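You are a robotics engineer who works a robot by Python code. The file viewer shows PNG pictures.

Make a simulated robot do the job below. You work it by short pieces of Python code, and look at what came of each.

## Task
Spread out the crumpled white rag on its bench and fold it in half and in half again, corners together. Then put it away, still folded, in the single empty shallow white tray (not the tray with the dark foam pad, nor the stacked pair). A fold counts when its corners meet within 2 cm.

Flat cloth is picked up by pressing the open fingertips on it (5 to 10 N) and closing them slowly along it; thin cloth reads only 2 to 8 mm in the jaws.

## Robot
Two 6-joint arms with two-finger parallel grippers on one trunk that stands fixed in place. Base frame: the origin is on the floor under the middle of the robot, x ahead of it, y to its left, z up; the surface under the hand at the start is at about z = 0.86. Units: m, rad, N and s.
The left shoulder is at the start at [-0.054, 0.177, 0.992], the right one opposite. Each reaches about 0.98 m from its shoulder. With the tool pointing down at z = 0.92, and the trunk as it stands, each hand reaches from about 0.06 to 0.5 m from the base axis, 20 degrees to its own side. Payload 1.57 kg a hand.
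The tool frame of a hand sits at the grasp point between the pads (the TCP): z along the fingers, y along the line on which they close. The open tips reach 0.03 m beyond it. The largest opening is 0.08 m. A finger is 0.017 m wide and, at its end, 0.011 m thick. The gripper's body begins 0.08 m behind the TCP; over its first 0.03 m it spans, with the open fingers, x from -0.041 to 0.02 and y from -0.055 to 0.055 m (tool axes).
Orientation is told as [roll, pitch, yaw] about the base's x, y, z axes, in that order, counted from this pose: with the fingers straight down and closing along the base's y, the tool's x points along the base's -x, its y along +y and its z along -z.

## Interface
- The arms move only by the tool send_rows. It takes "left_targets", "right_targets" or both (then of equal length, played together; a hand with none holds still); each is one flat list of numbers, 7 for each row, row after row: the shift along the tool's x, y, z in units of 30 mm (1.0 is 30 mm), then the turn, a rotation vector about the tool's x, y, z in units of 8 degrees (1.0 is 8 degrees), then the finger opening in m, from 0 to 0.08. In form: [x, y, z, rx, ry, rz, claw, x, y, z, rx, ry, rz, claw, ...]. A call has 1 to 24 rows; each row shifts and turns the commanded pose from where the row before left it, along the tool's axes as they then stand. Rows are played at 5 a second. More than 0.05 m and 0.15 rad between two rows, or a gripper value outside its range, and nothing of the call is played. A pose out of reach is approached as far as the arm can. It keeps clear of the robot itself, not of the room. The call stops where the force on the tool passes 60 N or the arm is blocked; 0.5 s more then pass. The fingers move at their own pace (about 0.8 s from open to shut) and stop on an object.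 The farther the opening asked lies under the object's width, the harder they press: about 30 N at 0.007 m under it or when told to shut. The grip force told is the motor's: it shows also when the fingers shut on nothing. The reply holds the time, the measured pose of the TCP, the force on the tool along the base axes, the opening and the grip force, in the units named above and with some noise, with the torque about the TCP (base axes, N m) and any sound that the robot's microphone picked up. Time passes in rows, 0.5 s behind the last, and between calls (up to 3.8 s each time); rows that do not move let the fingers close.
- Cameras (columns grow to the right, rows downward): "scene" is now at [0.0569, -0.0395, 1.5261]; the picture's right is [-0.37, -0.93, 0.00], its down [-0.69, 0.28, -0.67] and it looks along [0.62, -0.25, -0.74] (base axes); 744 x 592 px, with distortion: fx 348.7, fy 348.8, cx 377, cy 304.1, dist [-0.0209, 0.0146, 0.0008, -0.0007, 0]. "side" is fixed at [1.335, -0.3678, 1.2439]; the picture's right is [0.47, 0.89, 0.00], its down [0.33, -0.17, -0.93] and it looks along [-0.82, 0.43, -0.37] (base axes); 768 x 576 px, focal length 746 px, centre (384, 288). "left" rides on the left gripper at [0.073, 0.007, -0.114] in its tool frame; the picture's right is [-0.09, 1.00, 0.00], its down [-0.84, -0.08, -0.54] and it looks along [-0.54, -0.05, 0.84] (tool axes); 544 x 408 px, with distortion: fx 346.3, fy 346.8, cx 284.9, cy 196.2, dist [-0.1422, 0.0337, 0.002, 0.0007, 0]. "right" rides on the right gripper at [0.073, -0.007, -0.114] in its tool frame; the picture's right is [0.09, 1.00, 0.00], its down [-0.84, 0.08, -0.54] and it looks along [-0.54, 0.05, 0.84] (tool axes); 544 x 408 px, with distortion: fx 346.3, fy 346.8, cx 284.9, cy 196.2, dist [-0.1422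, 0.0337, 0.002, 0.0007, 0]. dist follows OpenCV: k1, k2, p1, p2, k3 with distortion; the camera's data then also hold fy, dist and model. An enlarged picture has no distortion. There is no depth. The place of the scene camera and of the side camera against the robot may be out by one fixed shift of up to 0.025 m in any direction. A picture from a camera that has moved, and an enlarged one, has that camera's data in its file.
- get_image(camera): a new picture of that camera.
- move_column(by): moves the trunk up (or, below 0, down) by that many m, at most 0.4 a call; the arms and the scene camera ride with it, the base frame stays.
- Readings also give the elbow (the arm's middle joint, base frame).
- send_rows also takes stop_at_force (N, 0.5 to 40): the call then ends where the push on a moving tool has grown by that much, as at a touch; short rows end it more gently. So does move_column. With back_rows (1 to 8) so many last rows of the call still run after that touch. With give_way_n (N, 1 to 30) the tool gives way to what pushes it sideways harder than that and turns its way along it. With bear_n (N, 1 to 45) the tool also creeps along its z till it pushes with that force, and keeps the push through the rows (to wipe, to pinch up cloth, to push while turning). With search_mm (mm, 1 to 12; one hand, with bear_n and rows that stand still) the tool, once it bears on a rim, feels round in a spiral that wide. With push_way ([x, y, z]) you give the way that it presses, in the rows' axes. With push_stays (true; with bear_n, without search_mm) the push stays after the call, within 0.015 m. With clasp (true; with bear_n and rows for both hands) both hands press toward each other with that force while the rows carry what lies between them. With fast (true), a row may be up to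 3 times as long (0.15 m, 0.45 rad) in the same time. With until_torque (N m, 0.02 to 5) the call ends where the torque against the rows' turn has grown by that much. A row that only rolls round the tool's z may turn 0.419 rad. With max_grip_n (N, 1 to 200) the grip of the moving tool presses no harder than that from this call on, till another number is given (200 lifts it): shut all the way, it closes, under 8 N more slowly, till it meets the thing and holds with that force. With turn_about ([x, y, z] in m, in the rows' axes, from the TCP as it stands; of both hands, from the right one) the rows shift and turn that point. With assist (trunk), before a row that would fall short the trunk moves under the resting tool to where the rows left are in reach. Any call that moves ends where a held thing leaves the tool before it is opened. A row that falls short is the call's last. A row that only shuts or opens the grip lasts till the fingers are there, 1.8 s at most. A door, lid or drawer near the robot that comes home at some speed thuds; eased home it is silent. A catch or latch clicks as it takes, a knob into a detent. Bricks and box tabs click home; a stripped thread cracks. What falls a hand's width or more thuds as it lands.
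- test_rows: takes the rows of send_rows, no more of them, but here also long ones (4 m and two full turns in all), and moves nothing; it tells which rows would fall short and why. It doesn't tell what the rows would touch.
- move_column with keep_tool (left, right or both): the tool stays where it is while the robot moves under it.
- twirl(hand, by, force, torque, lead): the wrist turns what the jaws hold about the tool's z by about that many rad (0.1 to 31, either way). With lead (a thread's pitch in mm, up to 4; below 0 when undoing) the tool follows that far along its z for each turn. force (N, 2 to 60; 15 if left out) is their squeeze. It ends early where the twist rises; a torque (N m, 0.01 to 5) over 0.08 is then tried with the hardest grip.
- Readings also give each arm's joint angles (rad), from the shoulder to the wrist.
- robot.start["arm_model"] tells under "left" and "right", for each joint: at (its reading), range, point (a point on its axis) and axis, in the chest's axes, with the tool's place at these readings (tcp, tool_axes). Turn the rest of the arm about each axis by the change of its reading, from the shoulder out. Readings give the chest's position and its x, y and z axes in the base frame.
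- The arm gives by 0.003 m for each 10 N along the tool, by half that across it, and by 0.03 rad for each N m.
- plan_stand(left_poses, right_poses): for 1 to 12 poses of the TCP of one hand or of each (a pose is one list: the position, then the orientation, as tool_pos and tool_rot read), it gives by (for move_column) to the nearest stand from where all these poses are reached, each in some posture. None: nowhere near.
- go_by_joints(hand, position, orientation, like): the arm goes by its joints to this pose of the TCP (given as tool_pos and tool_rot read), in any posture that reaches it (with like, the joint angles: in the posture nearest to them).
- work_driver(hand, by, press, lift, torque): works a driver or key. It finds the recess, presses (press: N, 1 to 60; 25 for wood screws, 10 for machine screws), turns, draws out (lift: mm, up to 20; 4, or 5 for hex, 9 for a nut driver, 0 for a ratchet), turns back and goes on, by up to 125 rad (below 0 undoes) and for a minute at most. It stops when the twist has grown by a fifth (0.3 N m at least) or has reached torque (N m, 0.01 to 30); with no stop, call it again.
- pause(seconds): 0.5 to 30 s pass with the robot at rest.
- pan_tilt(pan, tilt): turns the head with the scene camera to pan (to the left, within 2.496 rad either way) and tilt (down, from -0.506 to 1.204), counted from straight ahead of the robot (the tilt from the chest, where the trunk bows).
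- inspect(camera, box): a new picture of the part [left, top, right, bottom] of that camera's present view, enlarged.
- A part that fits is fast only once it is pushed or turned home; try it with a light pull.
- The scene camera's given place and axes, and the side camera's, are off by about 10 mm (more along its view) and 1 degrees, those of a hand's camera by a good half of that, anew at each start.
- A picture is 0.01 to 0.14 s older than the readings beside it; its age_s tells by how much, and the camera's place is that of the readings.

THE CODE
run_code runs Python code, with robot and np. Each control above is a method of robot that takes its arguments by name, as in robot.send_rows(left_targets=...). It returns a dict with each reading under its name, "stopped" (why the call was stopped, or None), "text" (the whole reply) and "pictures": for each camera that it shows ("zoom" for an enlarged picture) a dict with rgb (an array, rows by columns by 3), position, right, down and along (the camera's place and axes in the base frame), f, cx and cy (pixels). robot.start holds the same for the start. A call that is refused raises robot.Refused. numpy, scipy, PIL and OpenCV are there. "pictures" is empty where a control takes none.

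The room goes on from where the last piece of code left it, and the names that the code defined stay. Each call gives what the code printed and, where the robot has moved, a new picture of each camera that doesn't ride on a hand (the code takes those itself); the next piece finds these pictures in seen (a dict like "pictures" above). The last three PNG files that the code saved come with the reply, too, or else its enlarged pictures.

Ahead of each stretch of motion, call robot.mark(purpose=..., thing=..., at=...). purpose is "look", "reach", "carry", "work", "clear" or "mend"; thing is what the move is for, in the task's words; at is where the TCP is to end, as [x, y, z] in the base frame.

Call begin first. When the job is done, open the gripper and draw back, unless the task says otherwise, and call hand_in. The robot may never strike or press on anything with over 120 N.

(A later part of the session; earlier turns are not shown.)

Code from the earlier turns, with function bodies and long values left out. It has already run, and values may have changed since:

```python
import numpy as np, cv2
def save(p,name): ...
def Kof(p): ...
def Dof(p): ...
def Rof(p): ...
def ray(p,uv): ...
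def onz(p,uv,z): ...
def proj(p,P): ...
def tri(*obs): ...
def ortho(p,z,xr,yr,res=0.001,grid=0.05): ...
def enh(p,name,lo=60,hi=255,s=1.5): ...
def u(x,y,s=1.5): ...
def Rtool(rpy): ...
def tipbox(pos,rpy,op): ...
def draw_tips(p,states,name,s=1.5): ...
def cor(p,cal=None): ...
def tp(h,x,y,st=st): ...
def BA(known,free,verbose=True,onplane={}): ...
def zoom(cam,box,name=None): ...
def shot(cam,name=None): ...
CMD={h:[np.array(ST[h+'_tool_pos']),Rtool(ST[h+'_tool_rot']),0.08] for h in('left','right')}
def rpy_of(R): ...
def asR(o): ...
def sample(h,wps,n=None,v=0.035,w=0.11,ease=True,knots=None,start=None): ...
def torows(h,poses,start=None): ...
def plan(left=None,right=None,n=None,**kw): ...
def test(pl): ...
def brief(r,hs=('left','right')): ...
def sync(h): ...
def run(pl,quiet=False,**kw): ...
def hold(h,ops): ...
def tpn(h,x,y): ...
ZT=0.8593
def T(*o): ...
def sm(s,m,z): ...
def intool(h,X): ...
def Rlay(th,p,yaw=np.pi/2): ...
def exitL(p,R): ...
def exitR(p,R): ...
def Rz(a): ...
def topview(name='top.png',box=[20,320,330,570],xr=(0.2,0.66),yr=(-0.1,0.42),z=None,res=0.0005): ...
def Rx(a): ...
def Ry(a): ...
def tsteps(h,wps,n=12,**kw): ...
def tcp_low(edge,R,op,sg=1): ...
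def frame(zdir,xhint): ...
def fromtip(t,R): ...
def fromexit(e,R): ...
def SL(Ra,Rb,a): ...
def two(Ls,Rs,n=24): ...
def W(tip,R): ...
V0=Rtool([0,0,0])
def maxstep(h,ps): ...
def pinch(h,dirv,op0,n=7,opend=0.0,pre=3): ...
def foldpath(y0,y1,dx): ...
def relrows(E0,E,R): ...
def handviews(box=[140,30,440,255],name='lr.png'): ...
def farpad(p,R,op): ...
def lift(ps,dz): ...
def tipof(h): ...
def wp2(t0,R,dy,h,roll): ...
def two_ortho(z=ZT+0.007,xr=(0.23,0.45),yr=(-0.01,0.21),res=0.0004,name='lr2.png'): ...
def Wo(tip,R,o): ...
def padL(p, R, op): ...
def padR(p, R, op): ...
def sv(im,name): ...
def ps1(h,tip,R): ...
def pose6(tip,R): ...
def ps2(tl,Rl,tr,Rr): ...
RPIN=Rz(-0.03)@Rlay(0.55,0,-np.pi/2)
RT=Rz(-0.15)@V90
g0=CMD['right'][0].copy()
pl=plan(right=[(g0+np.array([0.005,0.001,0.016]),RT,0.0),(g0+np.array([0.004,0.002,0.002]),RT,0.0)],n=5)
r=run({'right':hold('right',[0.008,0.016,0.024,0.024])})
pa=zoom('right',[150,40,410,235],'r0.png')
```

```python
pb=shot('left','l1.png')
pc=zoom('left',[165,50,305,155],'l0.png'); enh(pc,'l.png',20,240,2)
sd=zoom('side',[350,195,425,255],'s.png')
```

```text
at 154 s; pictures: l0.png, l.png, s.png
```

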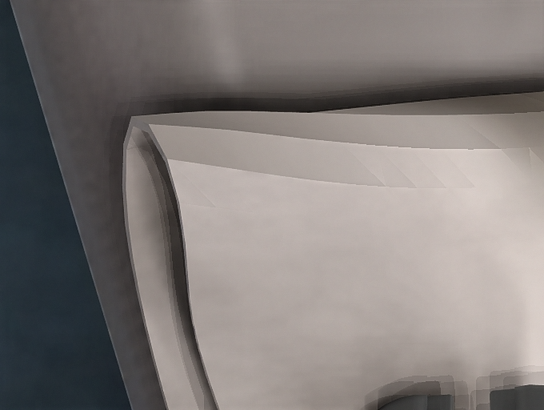

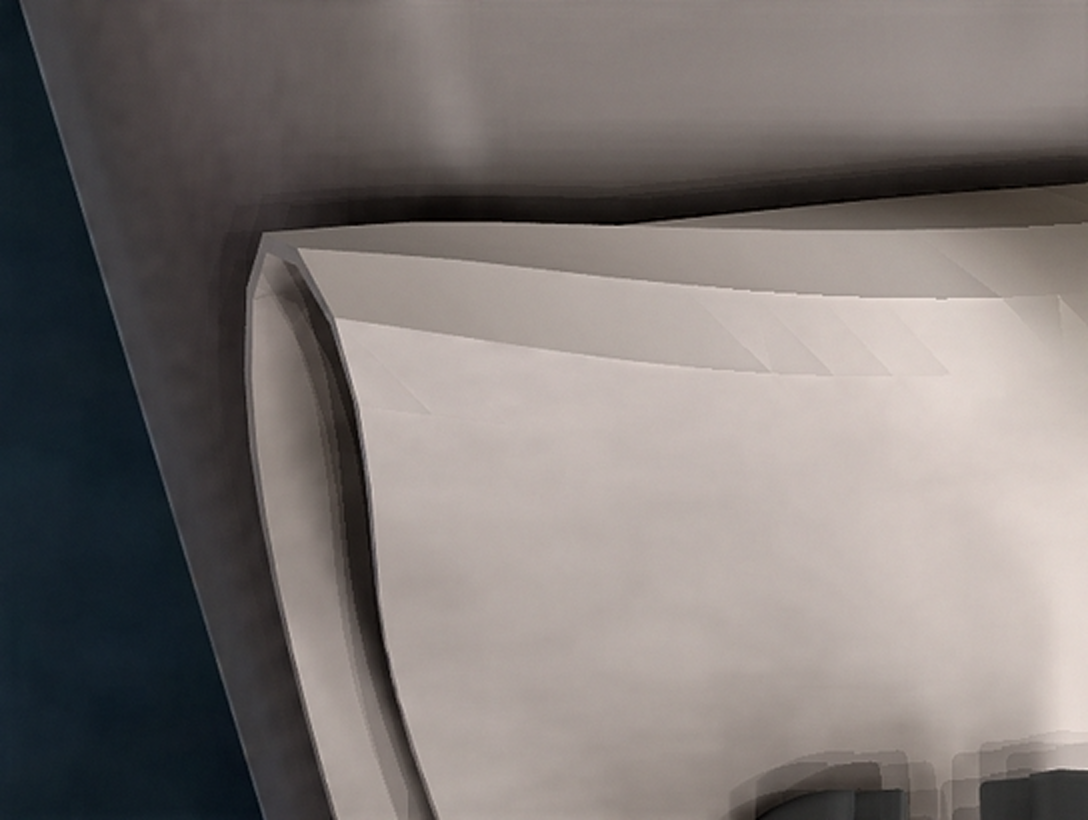

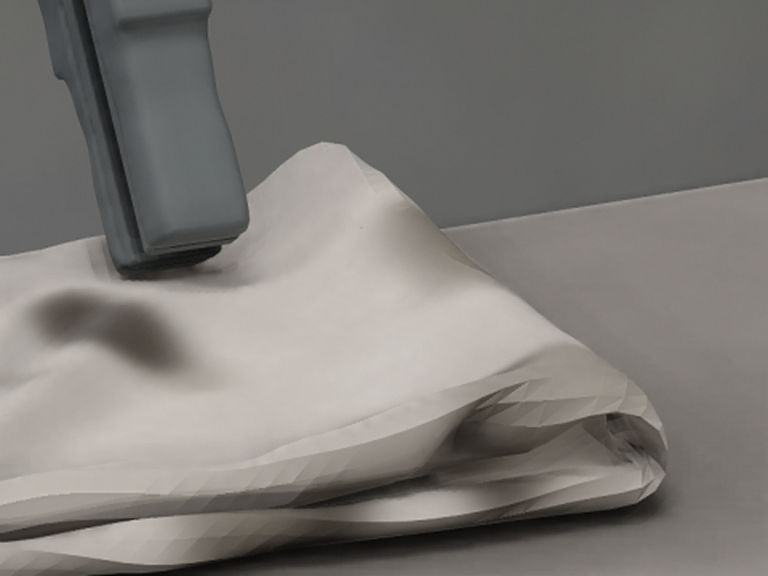

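```python
p0=CMD['right'][0].copy(); print(p0)
rs=[(p0+np.array([0,0.004,-0.002]),RT,0.024),(p0+np.array([0,0.006,-0.006]),RT,0.024),(p0+np.array([0,0.006,-0.009]),RT,0.024)]
rs+=[rs[-1]]*3
RV=Rz(-0.15)@V0
wl=[Wo((0.292,0.14,0.89),SL(RPIN,RV,0.08),0.006),Wo((0.288,0.165,0.905),SL(RPIN,RV,0.7),0.03),Wo((0.287,0.171,0.890),RV,0.038)]
plL=plan(left=wl,n=15); print(maxstep('left',plL['left']),test(plL))
robot.mark(purpose='mend',thing='far corner of the white rag (pin it)',at=[float(v) for v in rs[-1][0]])
r=run({'right':rs},bear_n=11,push_stays=True)
robot.mark(purpose='mend',thing='second fold of the white rag (draw the top half in)',at=[float(v) for v in plL['left'][-1][0]])
r=run(plL); brief(r)
pb=shot('left','l1.png')
pc=zoom('left',[170,40,400,212],'l0.png'); enh(pc,'l.png',20,240,2)
sd=zoom('side',[280,195,430,290],'s.png')
sb=topview('top.png',box=[160,390,330,550],xr=(0.22,0.46),yr=(-0.03,0.21),res=0.0003)
```

```text
[0.3985 0.0235 0.9047]
(0.012, 0.114) every row is in reach
t 155.4 stopped None
  right [0.3991, 0.0294, 0.8926] [0.004, 0.007, 1.422] F [1.4, -2.0, 13.1] open 0.0236 grip 0.1
t 159.2 stopped None
  left [0.2893, 0.1685, 0.9186] [0.0, 0.0, -0.155] F [0.2, 0.2, -0.2] open 0.0379 grip 0.1
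t 159.2 stopped None
  left [0.2893, 0.1685, 0.9186] [0.0, 0.0, -0.155] F [0.2, 0.2, -0.2] open 0.0379 grip 0.1
  right [0.3991, 0.0294, 0.8927] [0.003, 0.003, 1.421] F [1.5, -1.6, 10.7] open 0.0237 grip 0.1
at 159 s; pictures: scene, side, l.png, s.png, top.png
```

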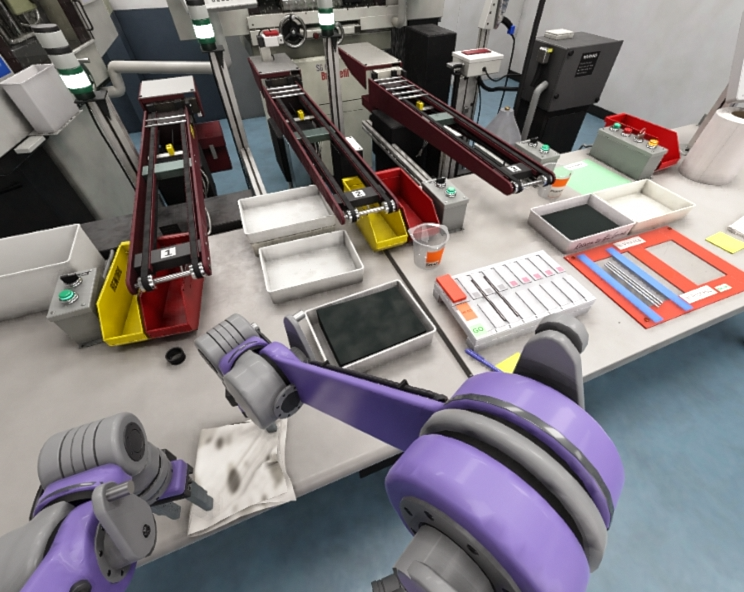

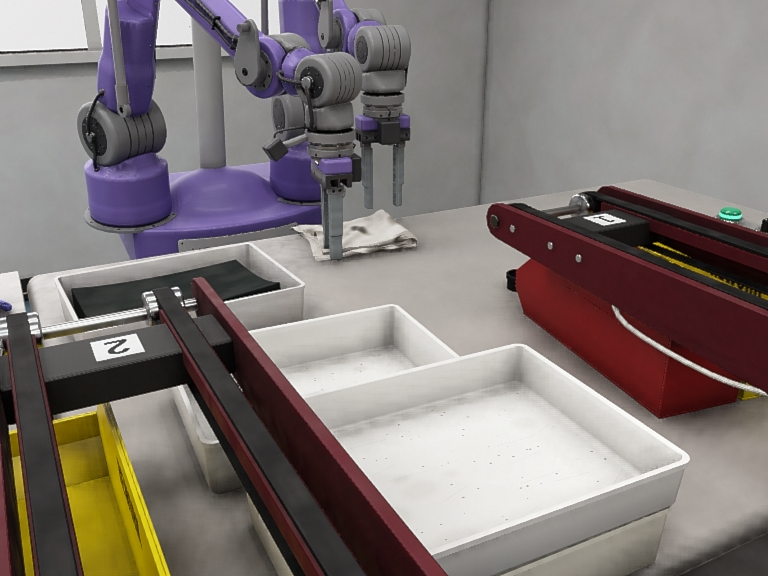

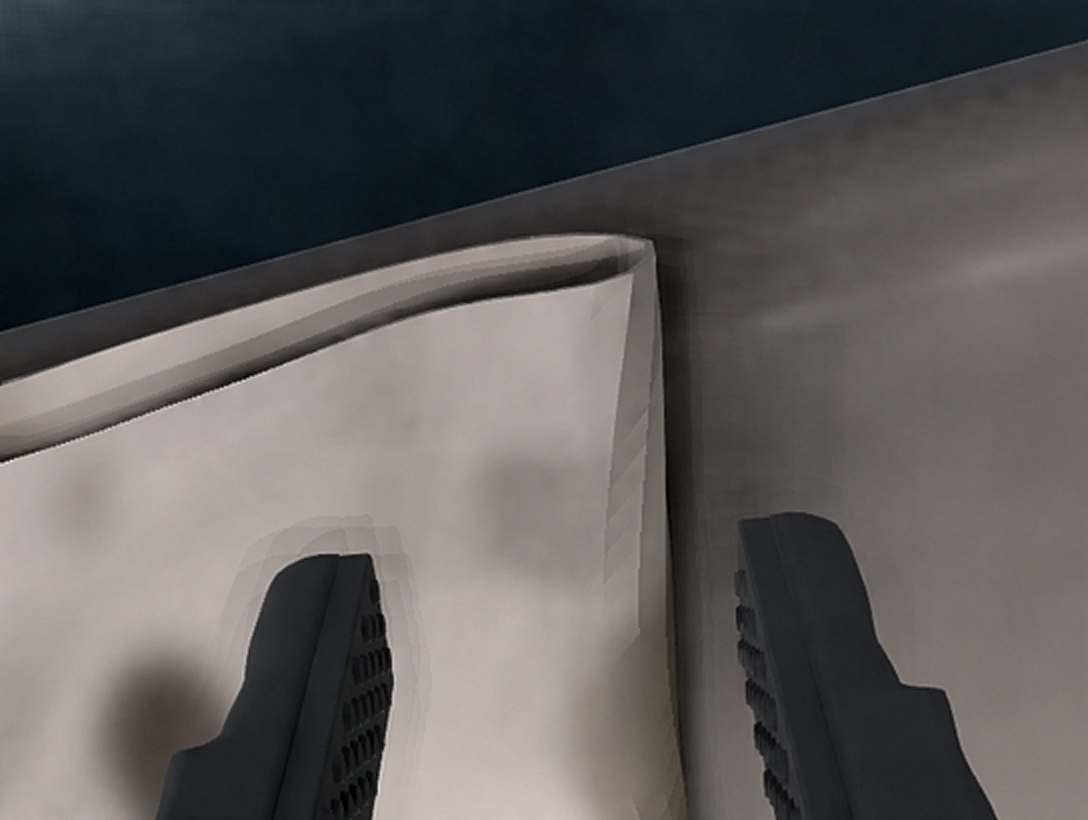

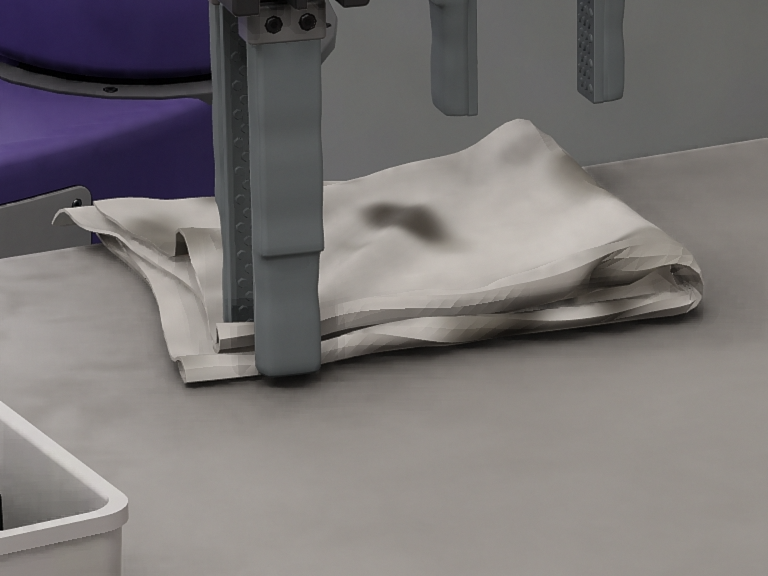

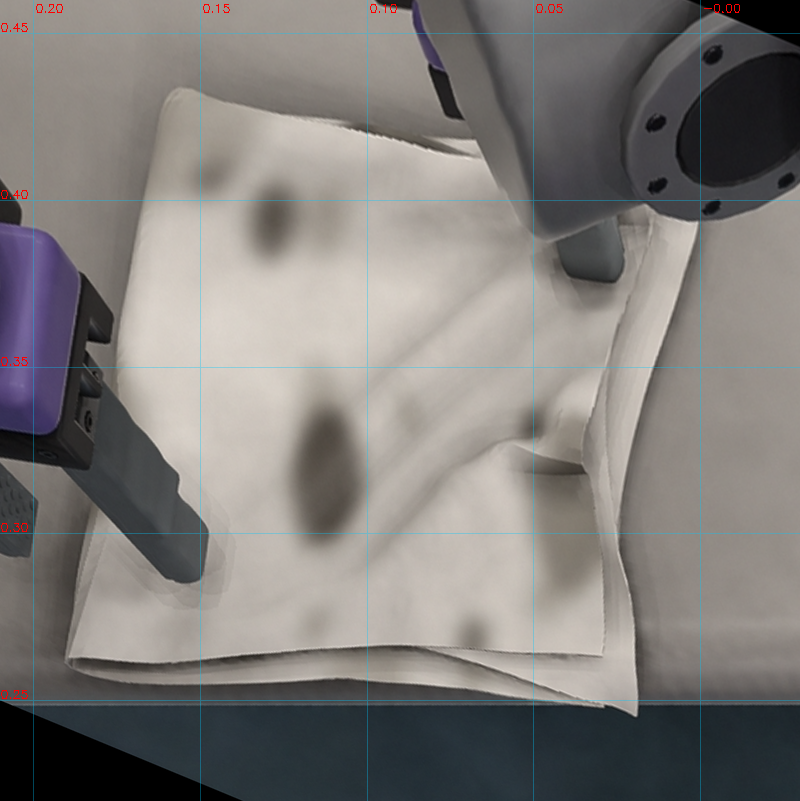

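```python
scz=zoom('scene',[175,480,245,540],'sc.png')
sdz=zoom('side',[360,200,420,245],'s.png')
print(T((pc,(325,121)),(sd,(535,123))))
print(T((pc,(316,137)),(sd,(520,120))))
cb=cor(pc)
for uv in [(333,220),(335,260),(338,330)]:
    print([np.round(onz(cb,uv,z),4) for z in (0.865,0.872,0.879)])
csb=cor(sb)
for y,x in [(0.1885,0.27),(0.1855,0.29),(0.181,0.31)]:
    uv=proj(csb,(x,y,ZT+0.002)); print([np.round(onz(csb,uv,z),4) for z in (0.865,0.872,0.879)])
```

```text
(array([0.25733656, 0.18757594, 0.87130522]), [array([0.8, 0.2]), array([-0.8,  0.2])])
(array([0.2586205 , 0.18337035, 0.87348721]), [array([-7.9, -1.8]), array([ 4.8, -0.4])])
[array([0.2819, 0.1842, 0.865 ]), array([0.279 , 0.1844, 0.872 ]), array([0.2761, 0.1846, 0.879 ])]
[array([0.2921, 0.1824, 0.865 ]), array([0.2888, 0.1827, 0.872 ]), array([0.2855, 0.183 , 0.879 ])]
[array([0.3115, 0.1791, 0.865 ]), array([0.3073, 0.1795, 0.872 ]), array([0.3032, 0.1799, 0.879 ])]
[array([0.2688, 0.1871, 0.865 ]), array([0.2665, 0.1845, 0.872 ]), array([0.2642, 0.1819, 0.879 ])]
[array([0.2887, 0.1841, 0.865 ]), array([0.2862, 0.1815, 0.872 ]), array([0.2837, 0.1789, 0.879 ])]
[array([0.3086, 0.1797, 0.865 ]), array([0.3058, 0.1771, 0.872 ]), array([0.3031, 0.1746, 0.879 ])]
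at 159 s; pictures: sc.png, s.png
```

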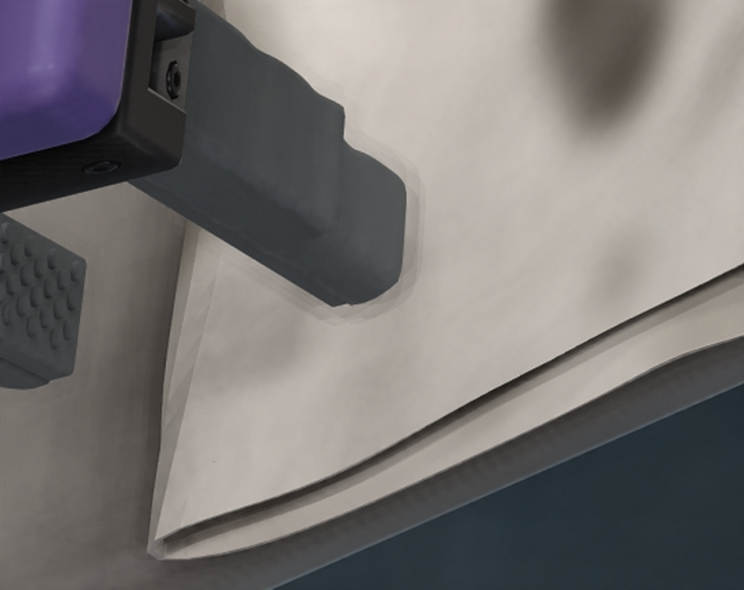

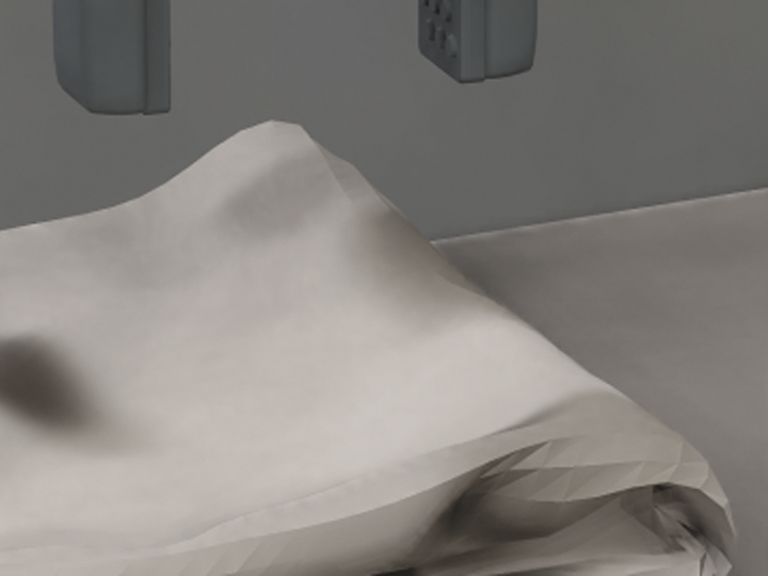

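```python
pl=plan(left=[Wo((0.2875,0.1765,0.878),RV,0.031),Wo((0.2875,0.1765,0.867),RV,0.029)],n=4)
r=run(pl)
pc=zoom('left',[170,40,400,212],'l0.png'); enh(pc,'l.png',20,240,2)
sd=zoom('side',[350,195,430,255],'s.png')
print(tpn('left',0,1),tpn('left',0,-1))
```

```text
t 161.0 stopped None
  left [0.2886, 0.1737, 0.8959] [0.004, 0.005, -0.156] F [1.1, 0.2, 0.0] open 0.0289 grip 0.0
[0.2907158  0.18811622 0.86595841] [0.28622513 0.15956748 0.86584282]
at 161 s; pictures: scene, side, l0.png, l.png, s.png
```

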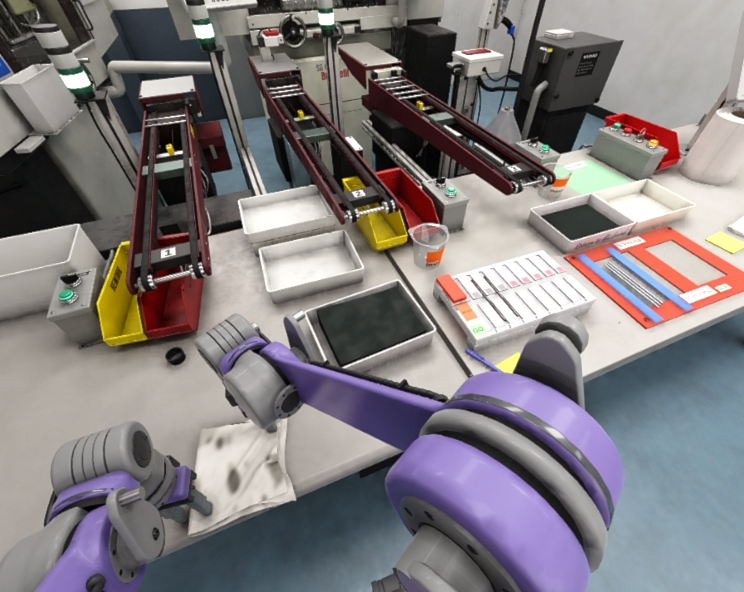

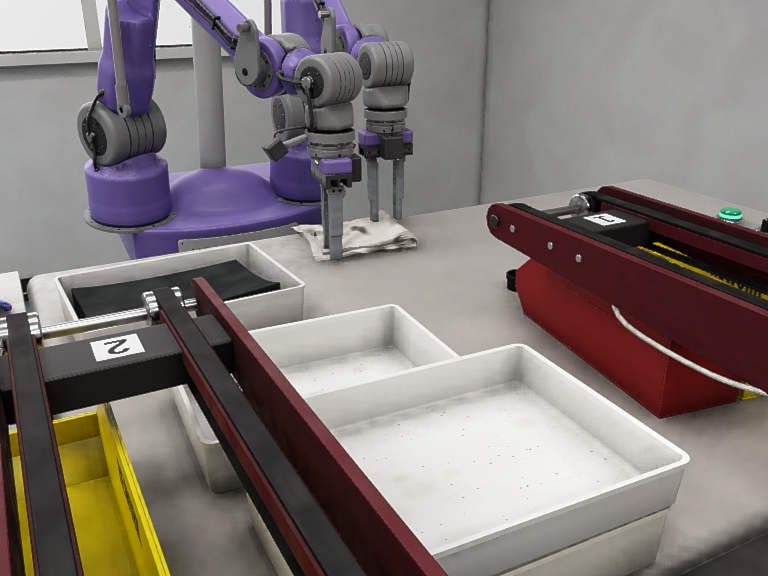

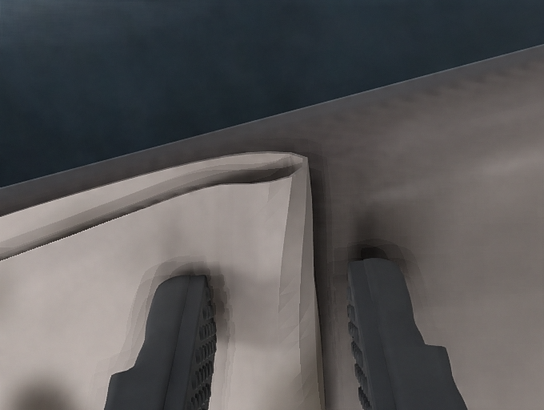

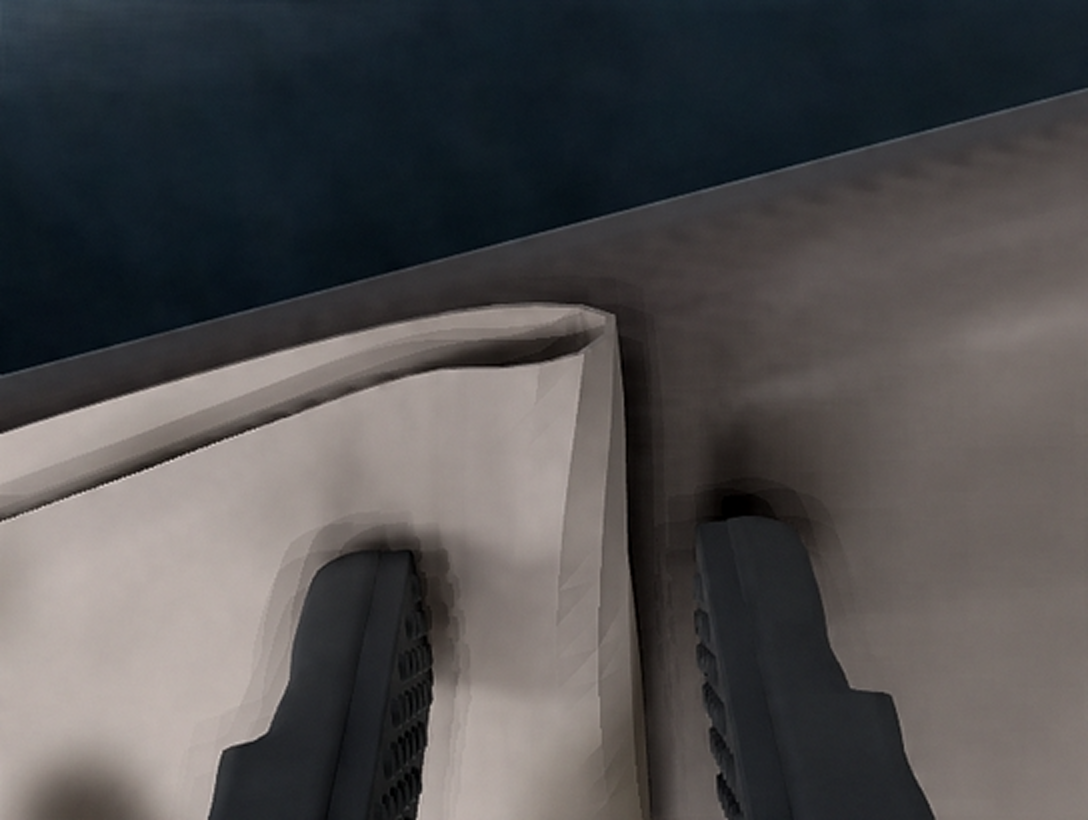

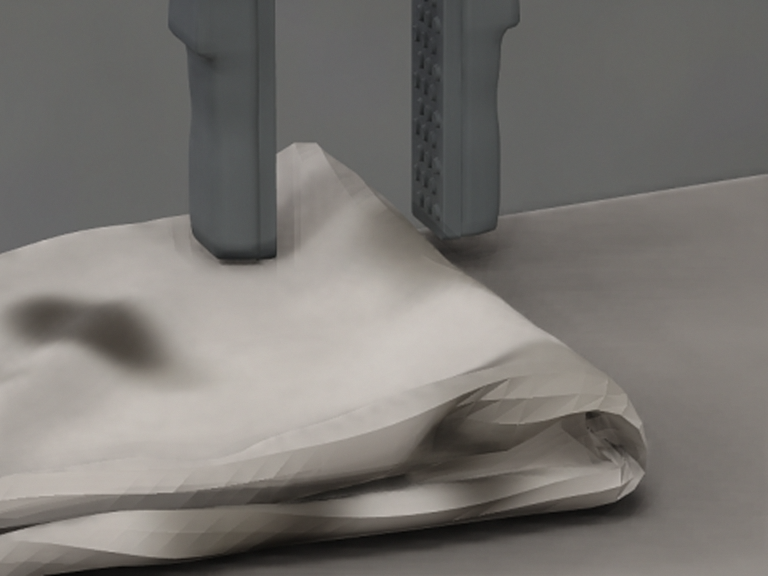

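```python
ls=pinch('left',-RV[:,1],0.029,n=6,pre=0)
r=run({'left':ls})
pc=zoom('left',[170,40,400,212],'l0.png'); enh(pc,'l.png',20,240,2)
sd=zoom('side',[350,195,430,255],'s.png')
sb=topview('top.png',box=[160,390,330,550],xr=(0.22,0.46),yr=(-0.03,0.21),res=0.0003)
```

```text
t 163.1 stopped None
  left [0.2863, 0.1629, 0.8975] [0.0, 0.005, -0.156] F [0.0, 1.0, 1.5] open 0.0032 grip 30.0
at 163 s; pictures: scene, side, l.png, s.png, top.png
```

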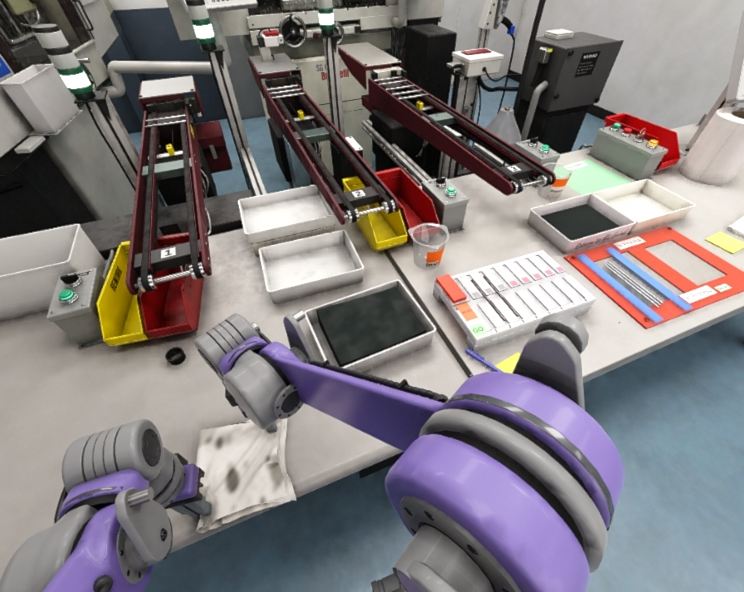

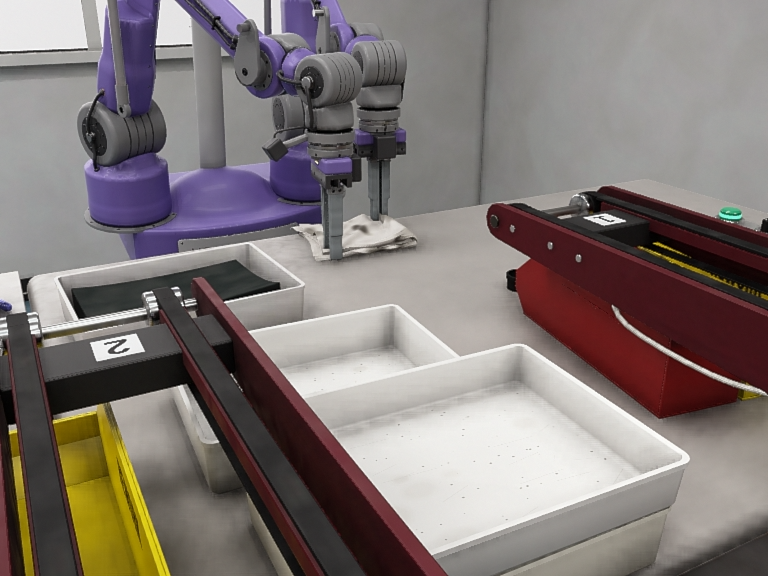

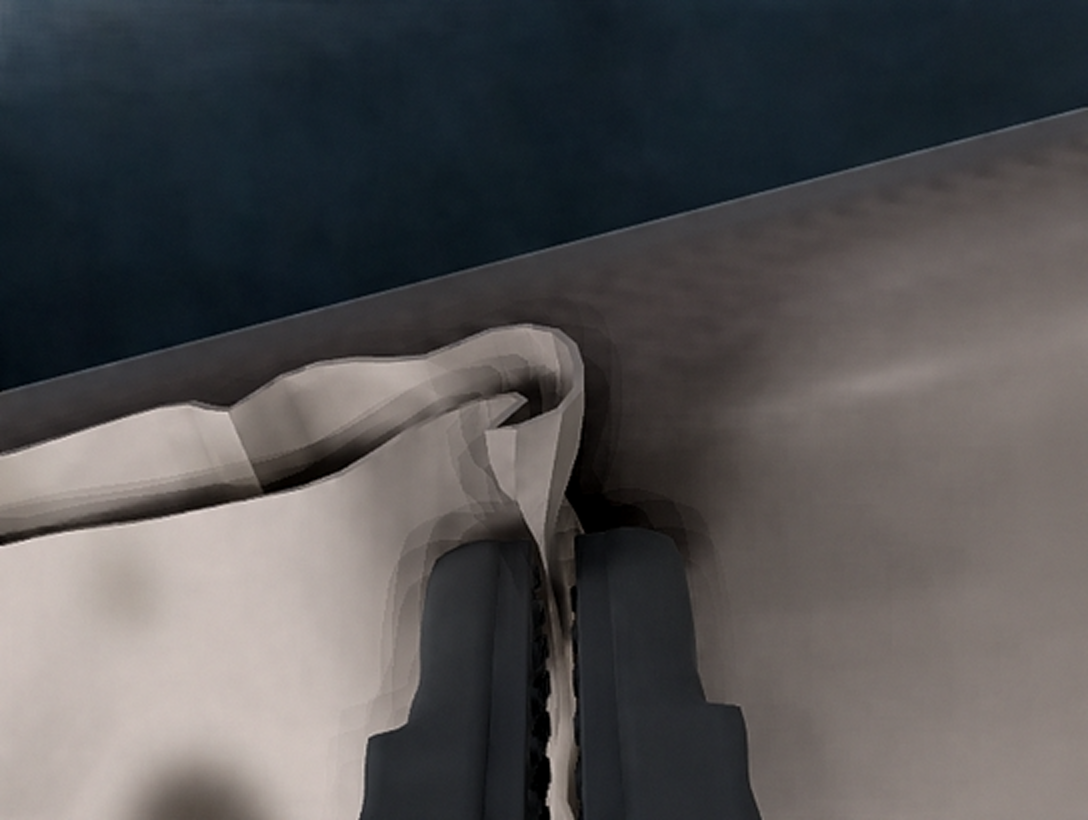

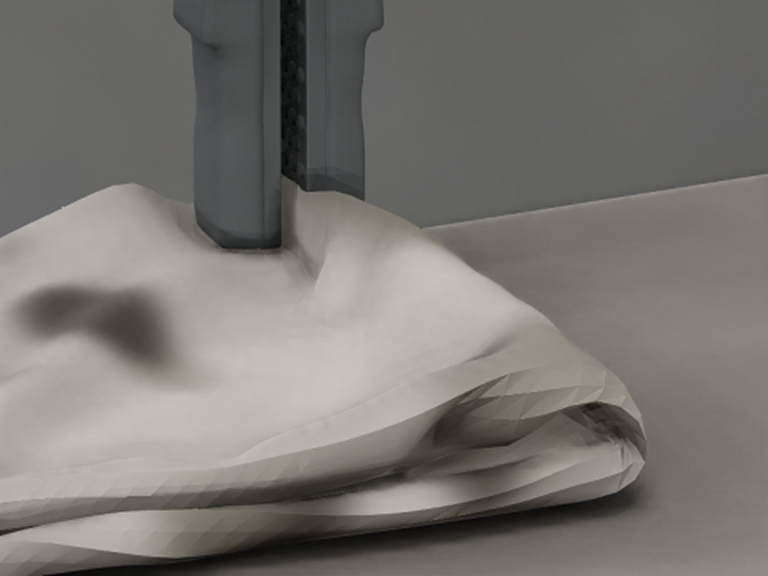

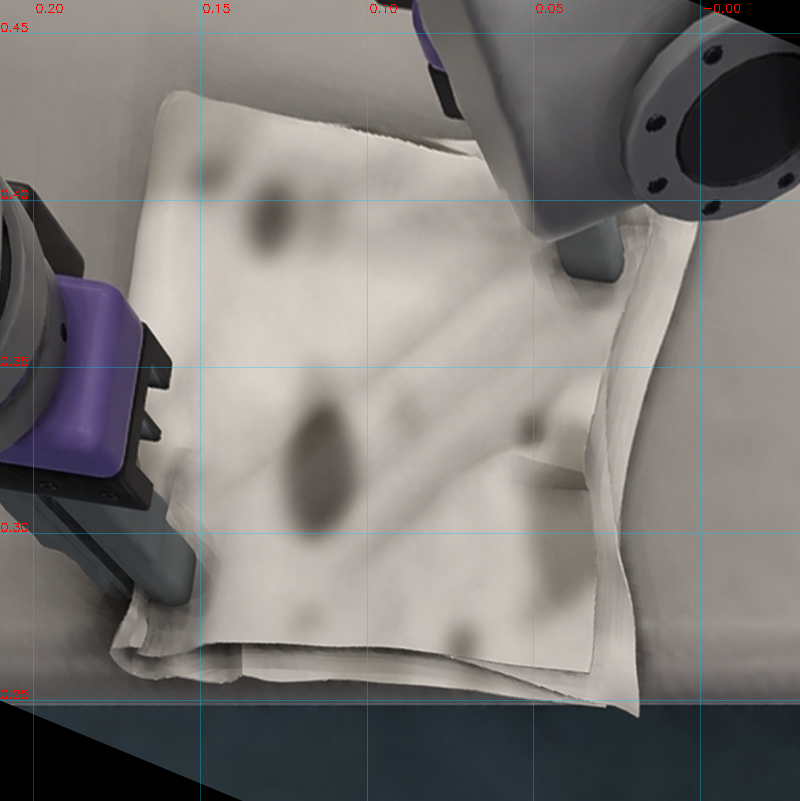

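```python
h0=CMD['left'][0].copy()
pl=plan(left=[(h0+np.array([0,0.002,0.003]),RV,0.0),(h0+np.array([0,0.009,0.005]),RV,0.0)],n=4)
pl['left']+=[pl['left'][-1]]*2
r=run(pl); print(r.get('left_mean force'),r.get('right_mean force'))
pc=zoom('left',[170,40,400,212],'l0.png'); enh(pc,'l.png',20,240,2)
sd=zoom('side',[280,195,430,290],'s.png')
sb=topview('top.png',box=[160,390,330,550],xr=(0.22,0.46),yr=(-0.03,0.21),res=0.0003)
```

```text
t 164.4 stopped None
  left [0.2864, 0.1716, 0.902] [-0.002, 0.005, -0.156] F [1.2, -1.0, 0.6] open 0.0032 grip 30.0
[0.43, -0.98, -0.02] [1.55, -0.24, 11.7]
at 164 s; pictures: scene, side, l.png, s.png, top.png
```

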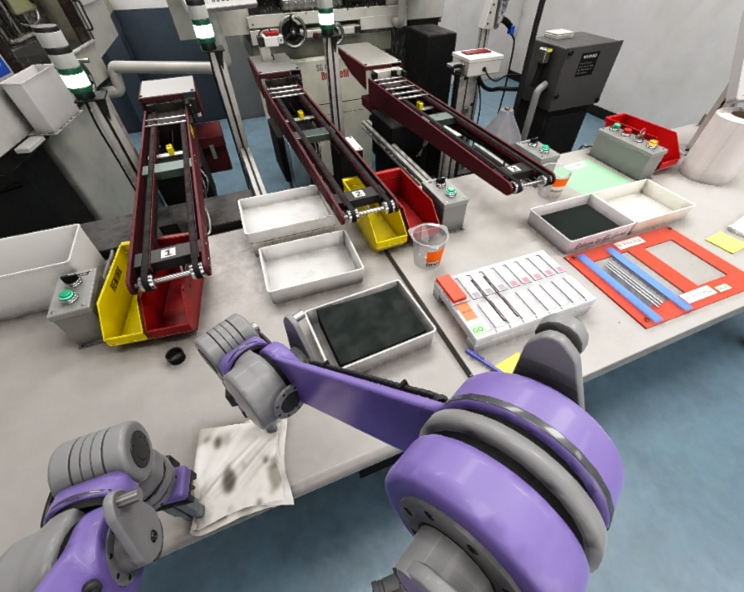

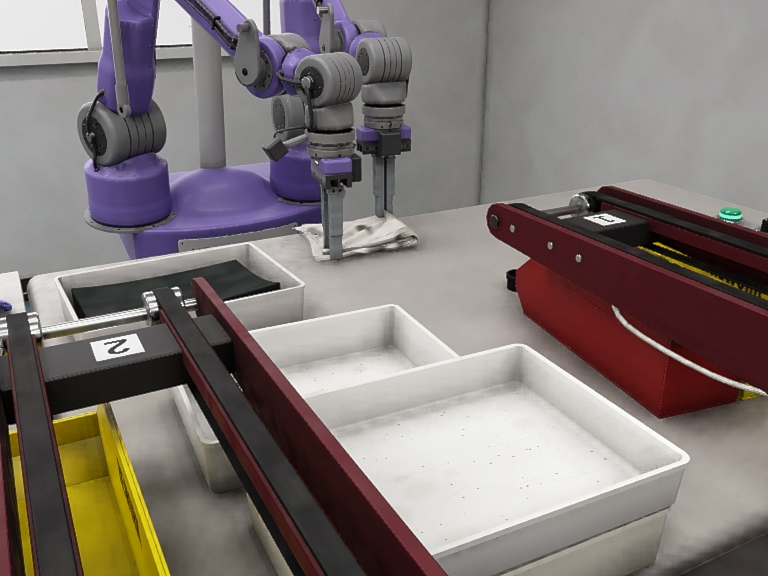

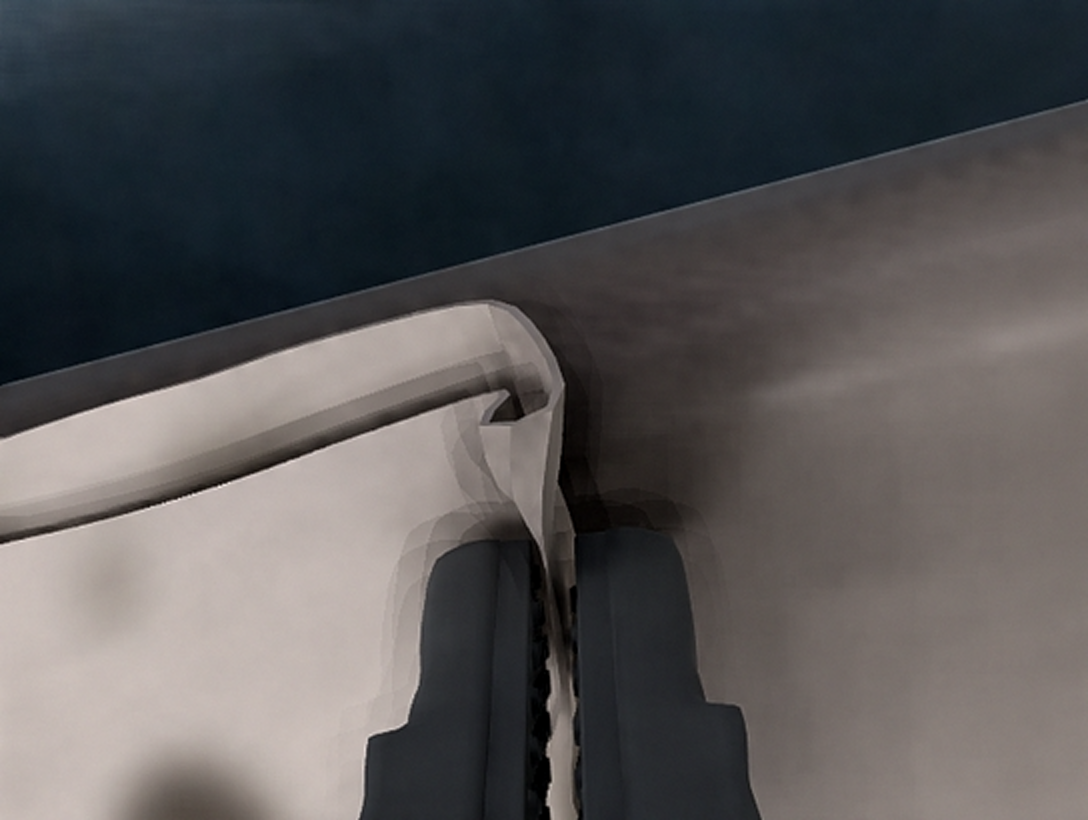

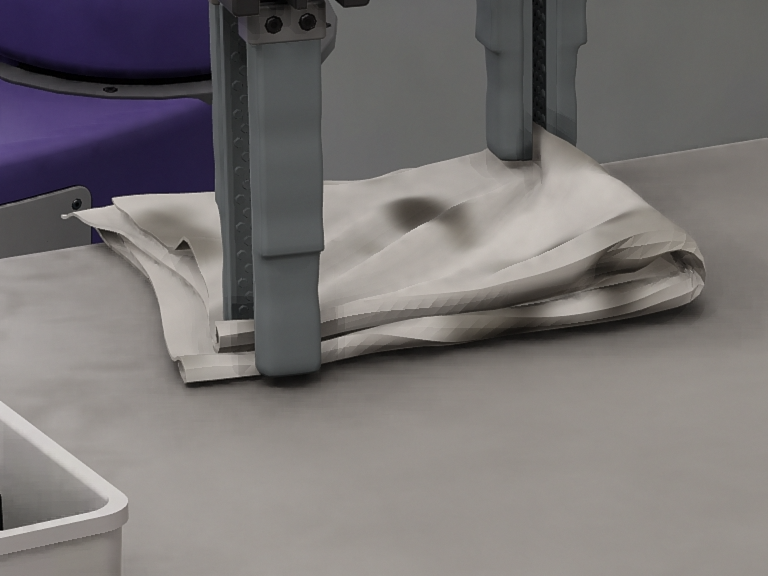

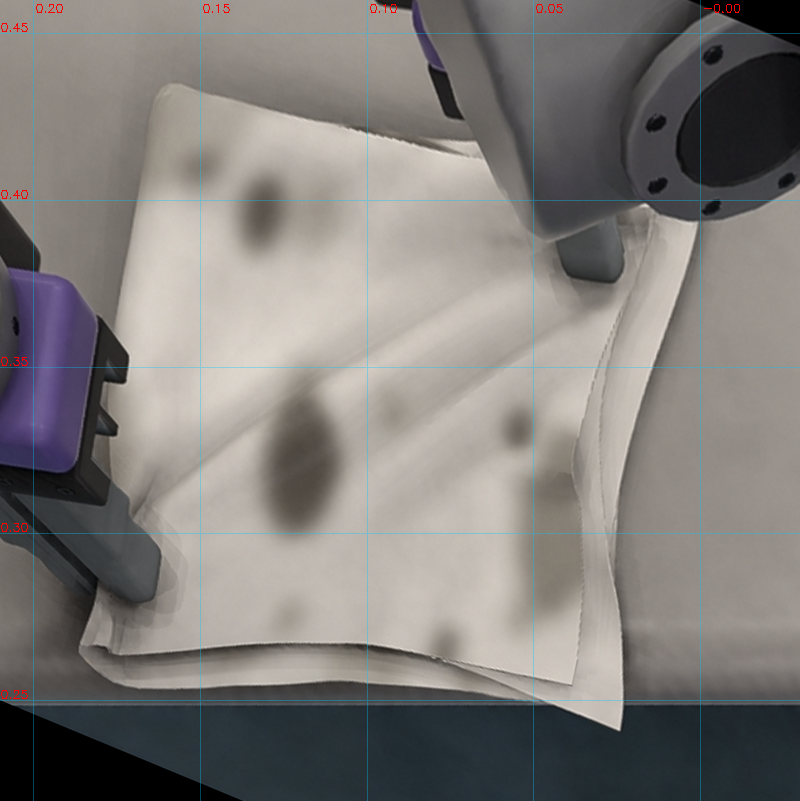

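```python
sync('right'); p0=CMD['right'][0].copy(); print(p0)
tgt=np.array([0.3985,0.0295,0.9035])
pl=plan(right=[(tgt,RT,0.024)],n=3)
r=run(pl); brief(r); print(r.get('left_mean force'))
pa=zoom('right',[190,70,370,205],'r0.png'); enh(pa,'r.png',30,240,2)
sd=zoom('side',[290,215,370,275],'s.png')
sb=topview('top.png',box=[160,390,330,550],xr=(0.22,0.46),yr=(-0.03,0.21),res=0.0003)
```

```text
[0.399  0.0294 0.8927]
t 165.3 stopped None
  right [0.3978, 0.0309, 0.8991] [0.001, 0.003, 1.422] F [-0.4, 0.0, 0.4] open 0.0241 grip 0.0
t 165.3 stopped None
  left [0.2865, 0.1719, 0.9021] [0.0, 0.005, -0.156] F [0.2, -0.2, 0.3] open 0.0032 grip 30.1
  right [0.3978, 0.0309, 0.8991] [0.001, 0.003, 1.422] F [-0.4, 0.0, 0.4] open 0.0241 grip 0.0
None
at 165 s; pictures: scene, side, r.png, s.png, top.png
```

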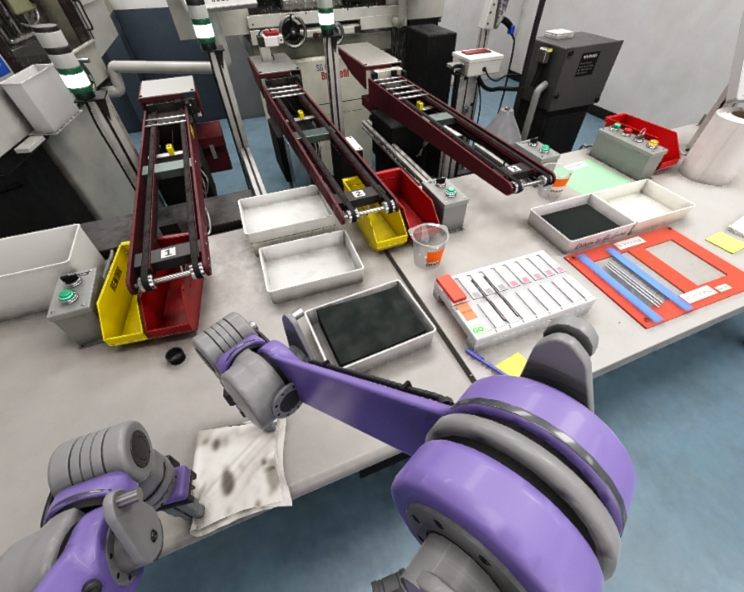

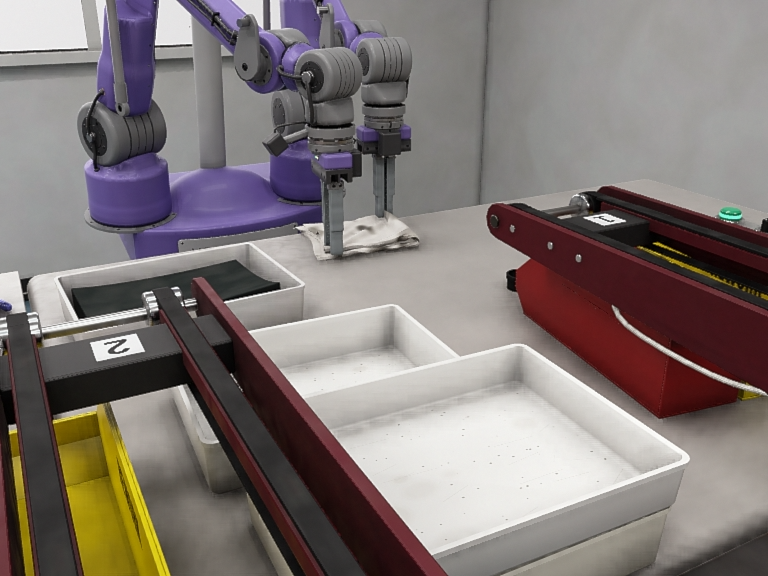

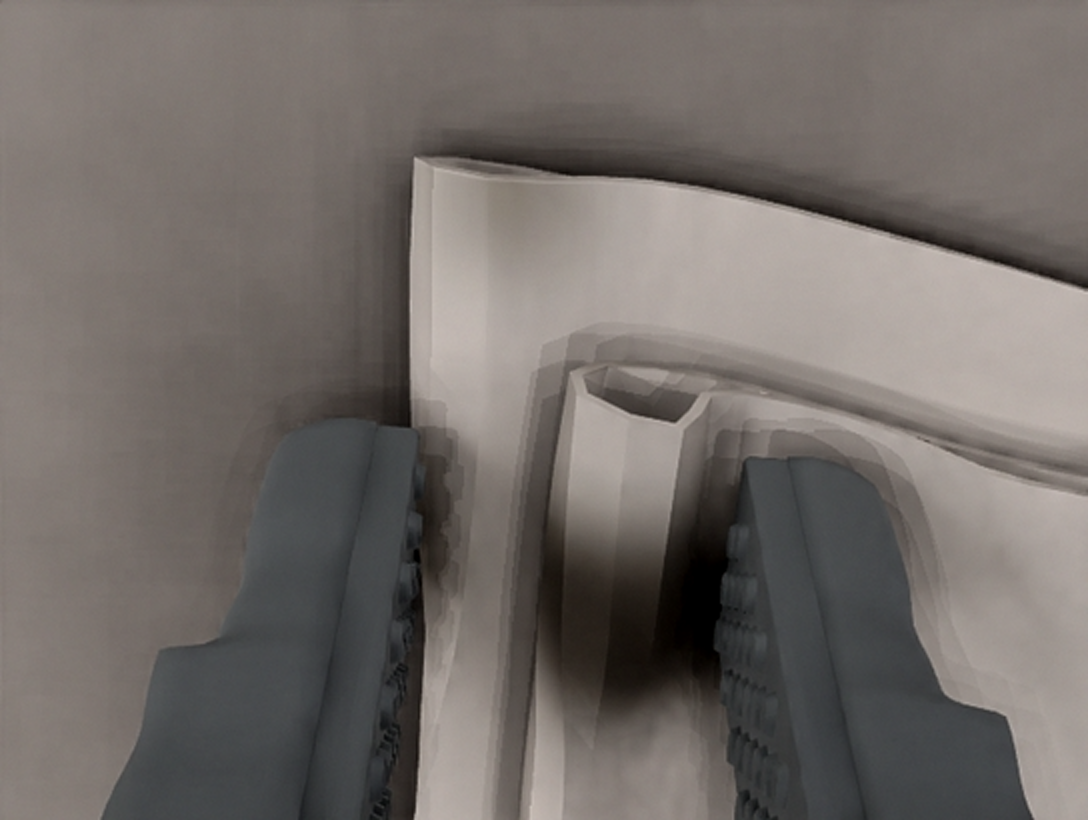

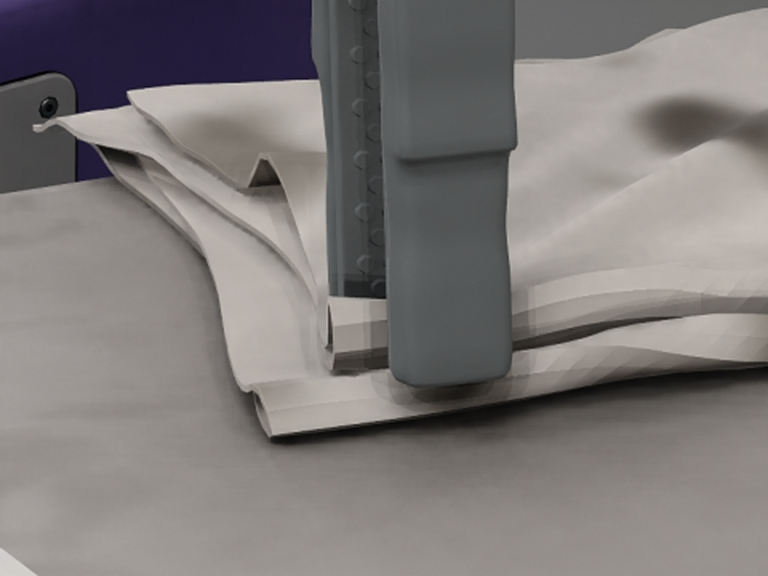

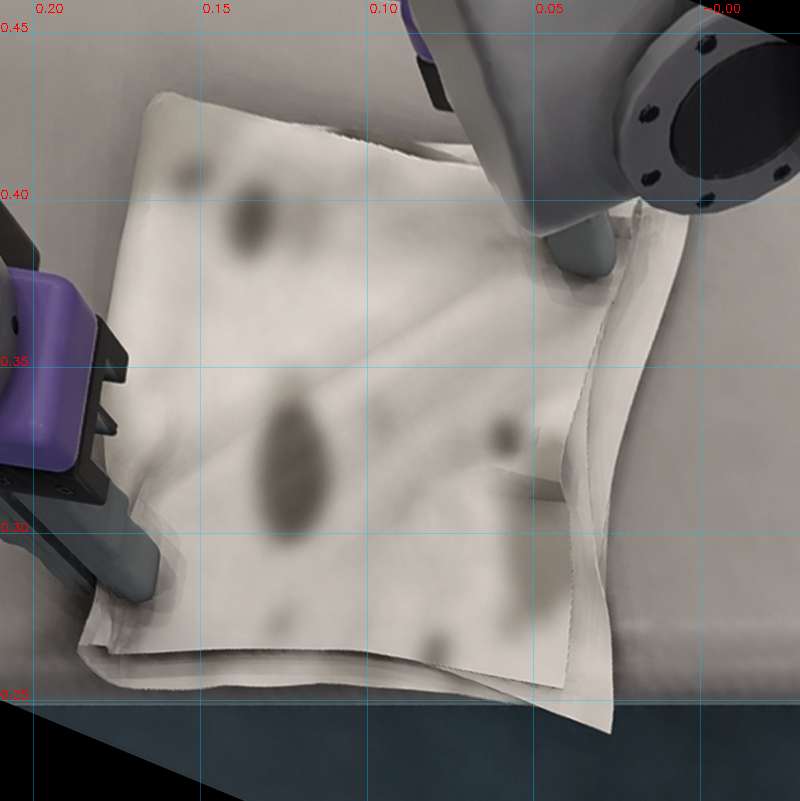

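```python
CMD['right'][0]=CMD['right'][0].copy()
p,R_,_=CMD['right']; dirv=R_[:,1]*np.sign(-R_[0,1])
rs=[]
for k in range(1,6):
    op=0.024*(1-k/5); rs.append((p+dirv*(0.024-max(op,0.0025))/2*0.85+np.array([0,0,0.0008]),R_,op))
rs+=[rs[-1]]*2
r=run({'right':rs})
pa=zoom('right',[190,70,370,205],'r0.png'); enh(pa,'r.png',30,240,2)
sd=zoom('side',[290,215,370,275],'s.png')
```

```text
t 166.8 stopped None
  right [0.3882, 0.0293, 0.9009] [-0.002, -0.006, 1.421] F [-0.4, -0.1, 0.1] open 0.002 grip 29.8
at 167 s; pictures: scene, side, r0.png, r.png, s.png
```

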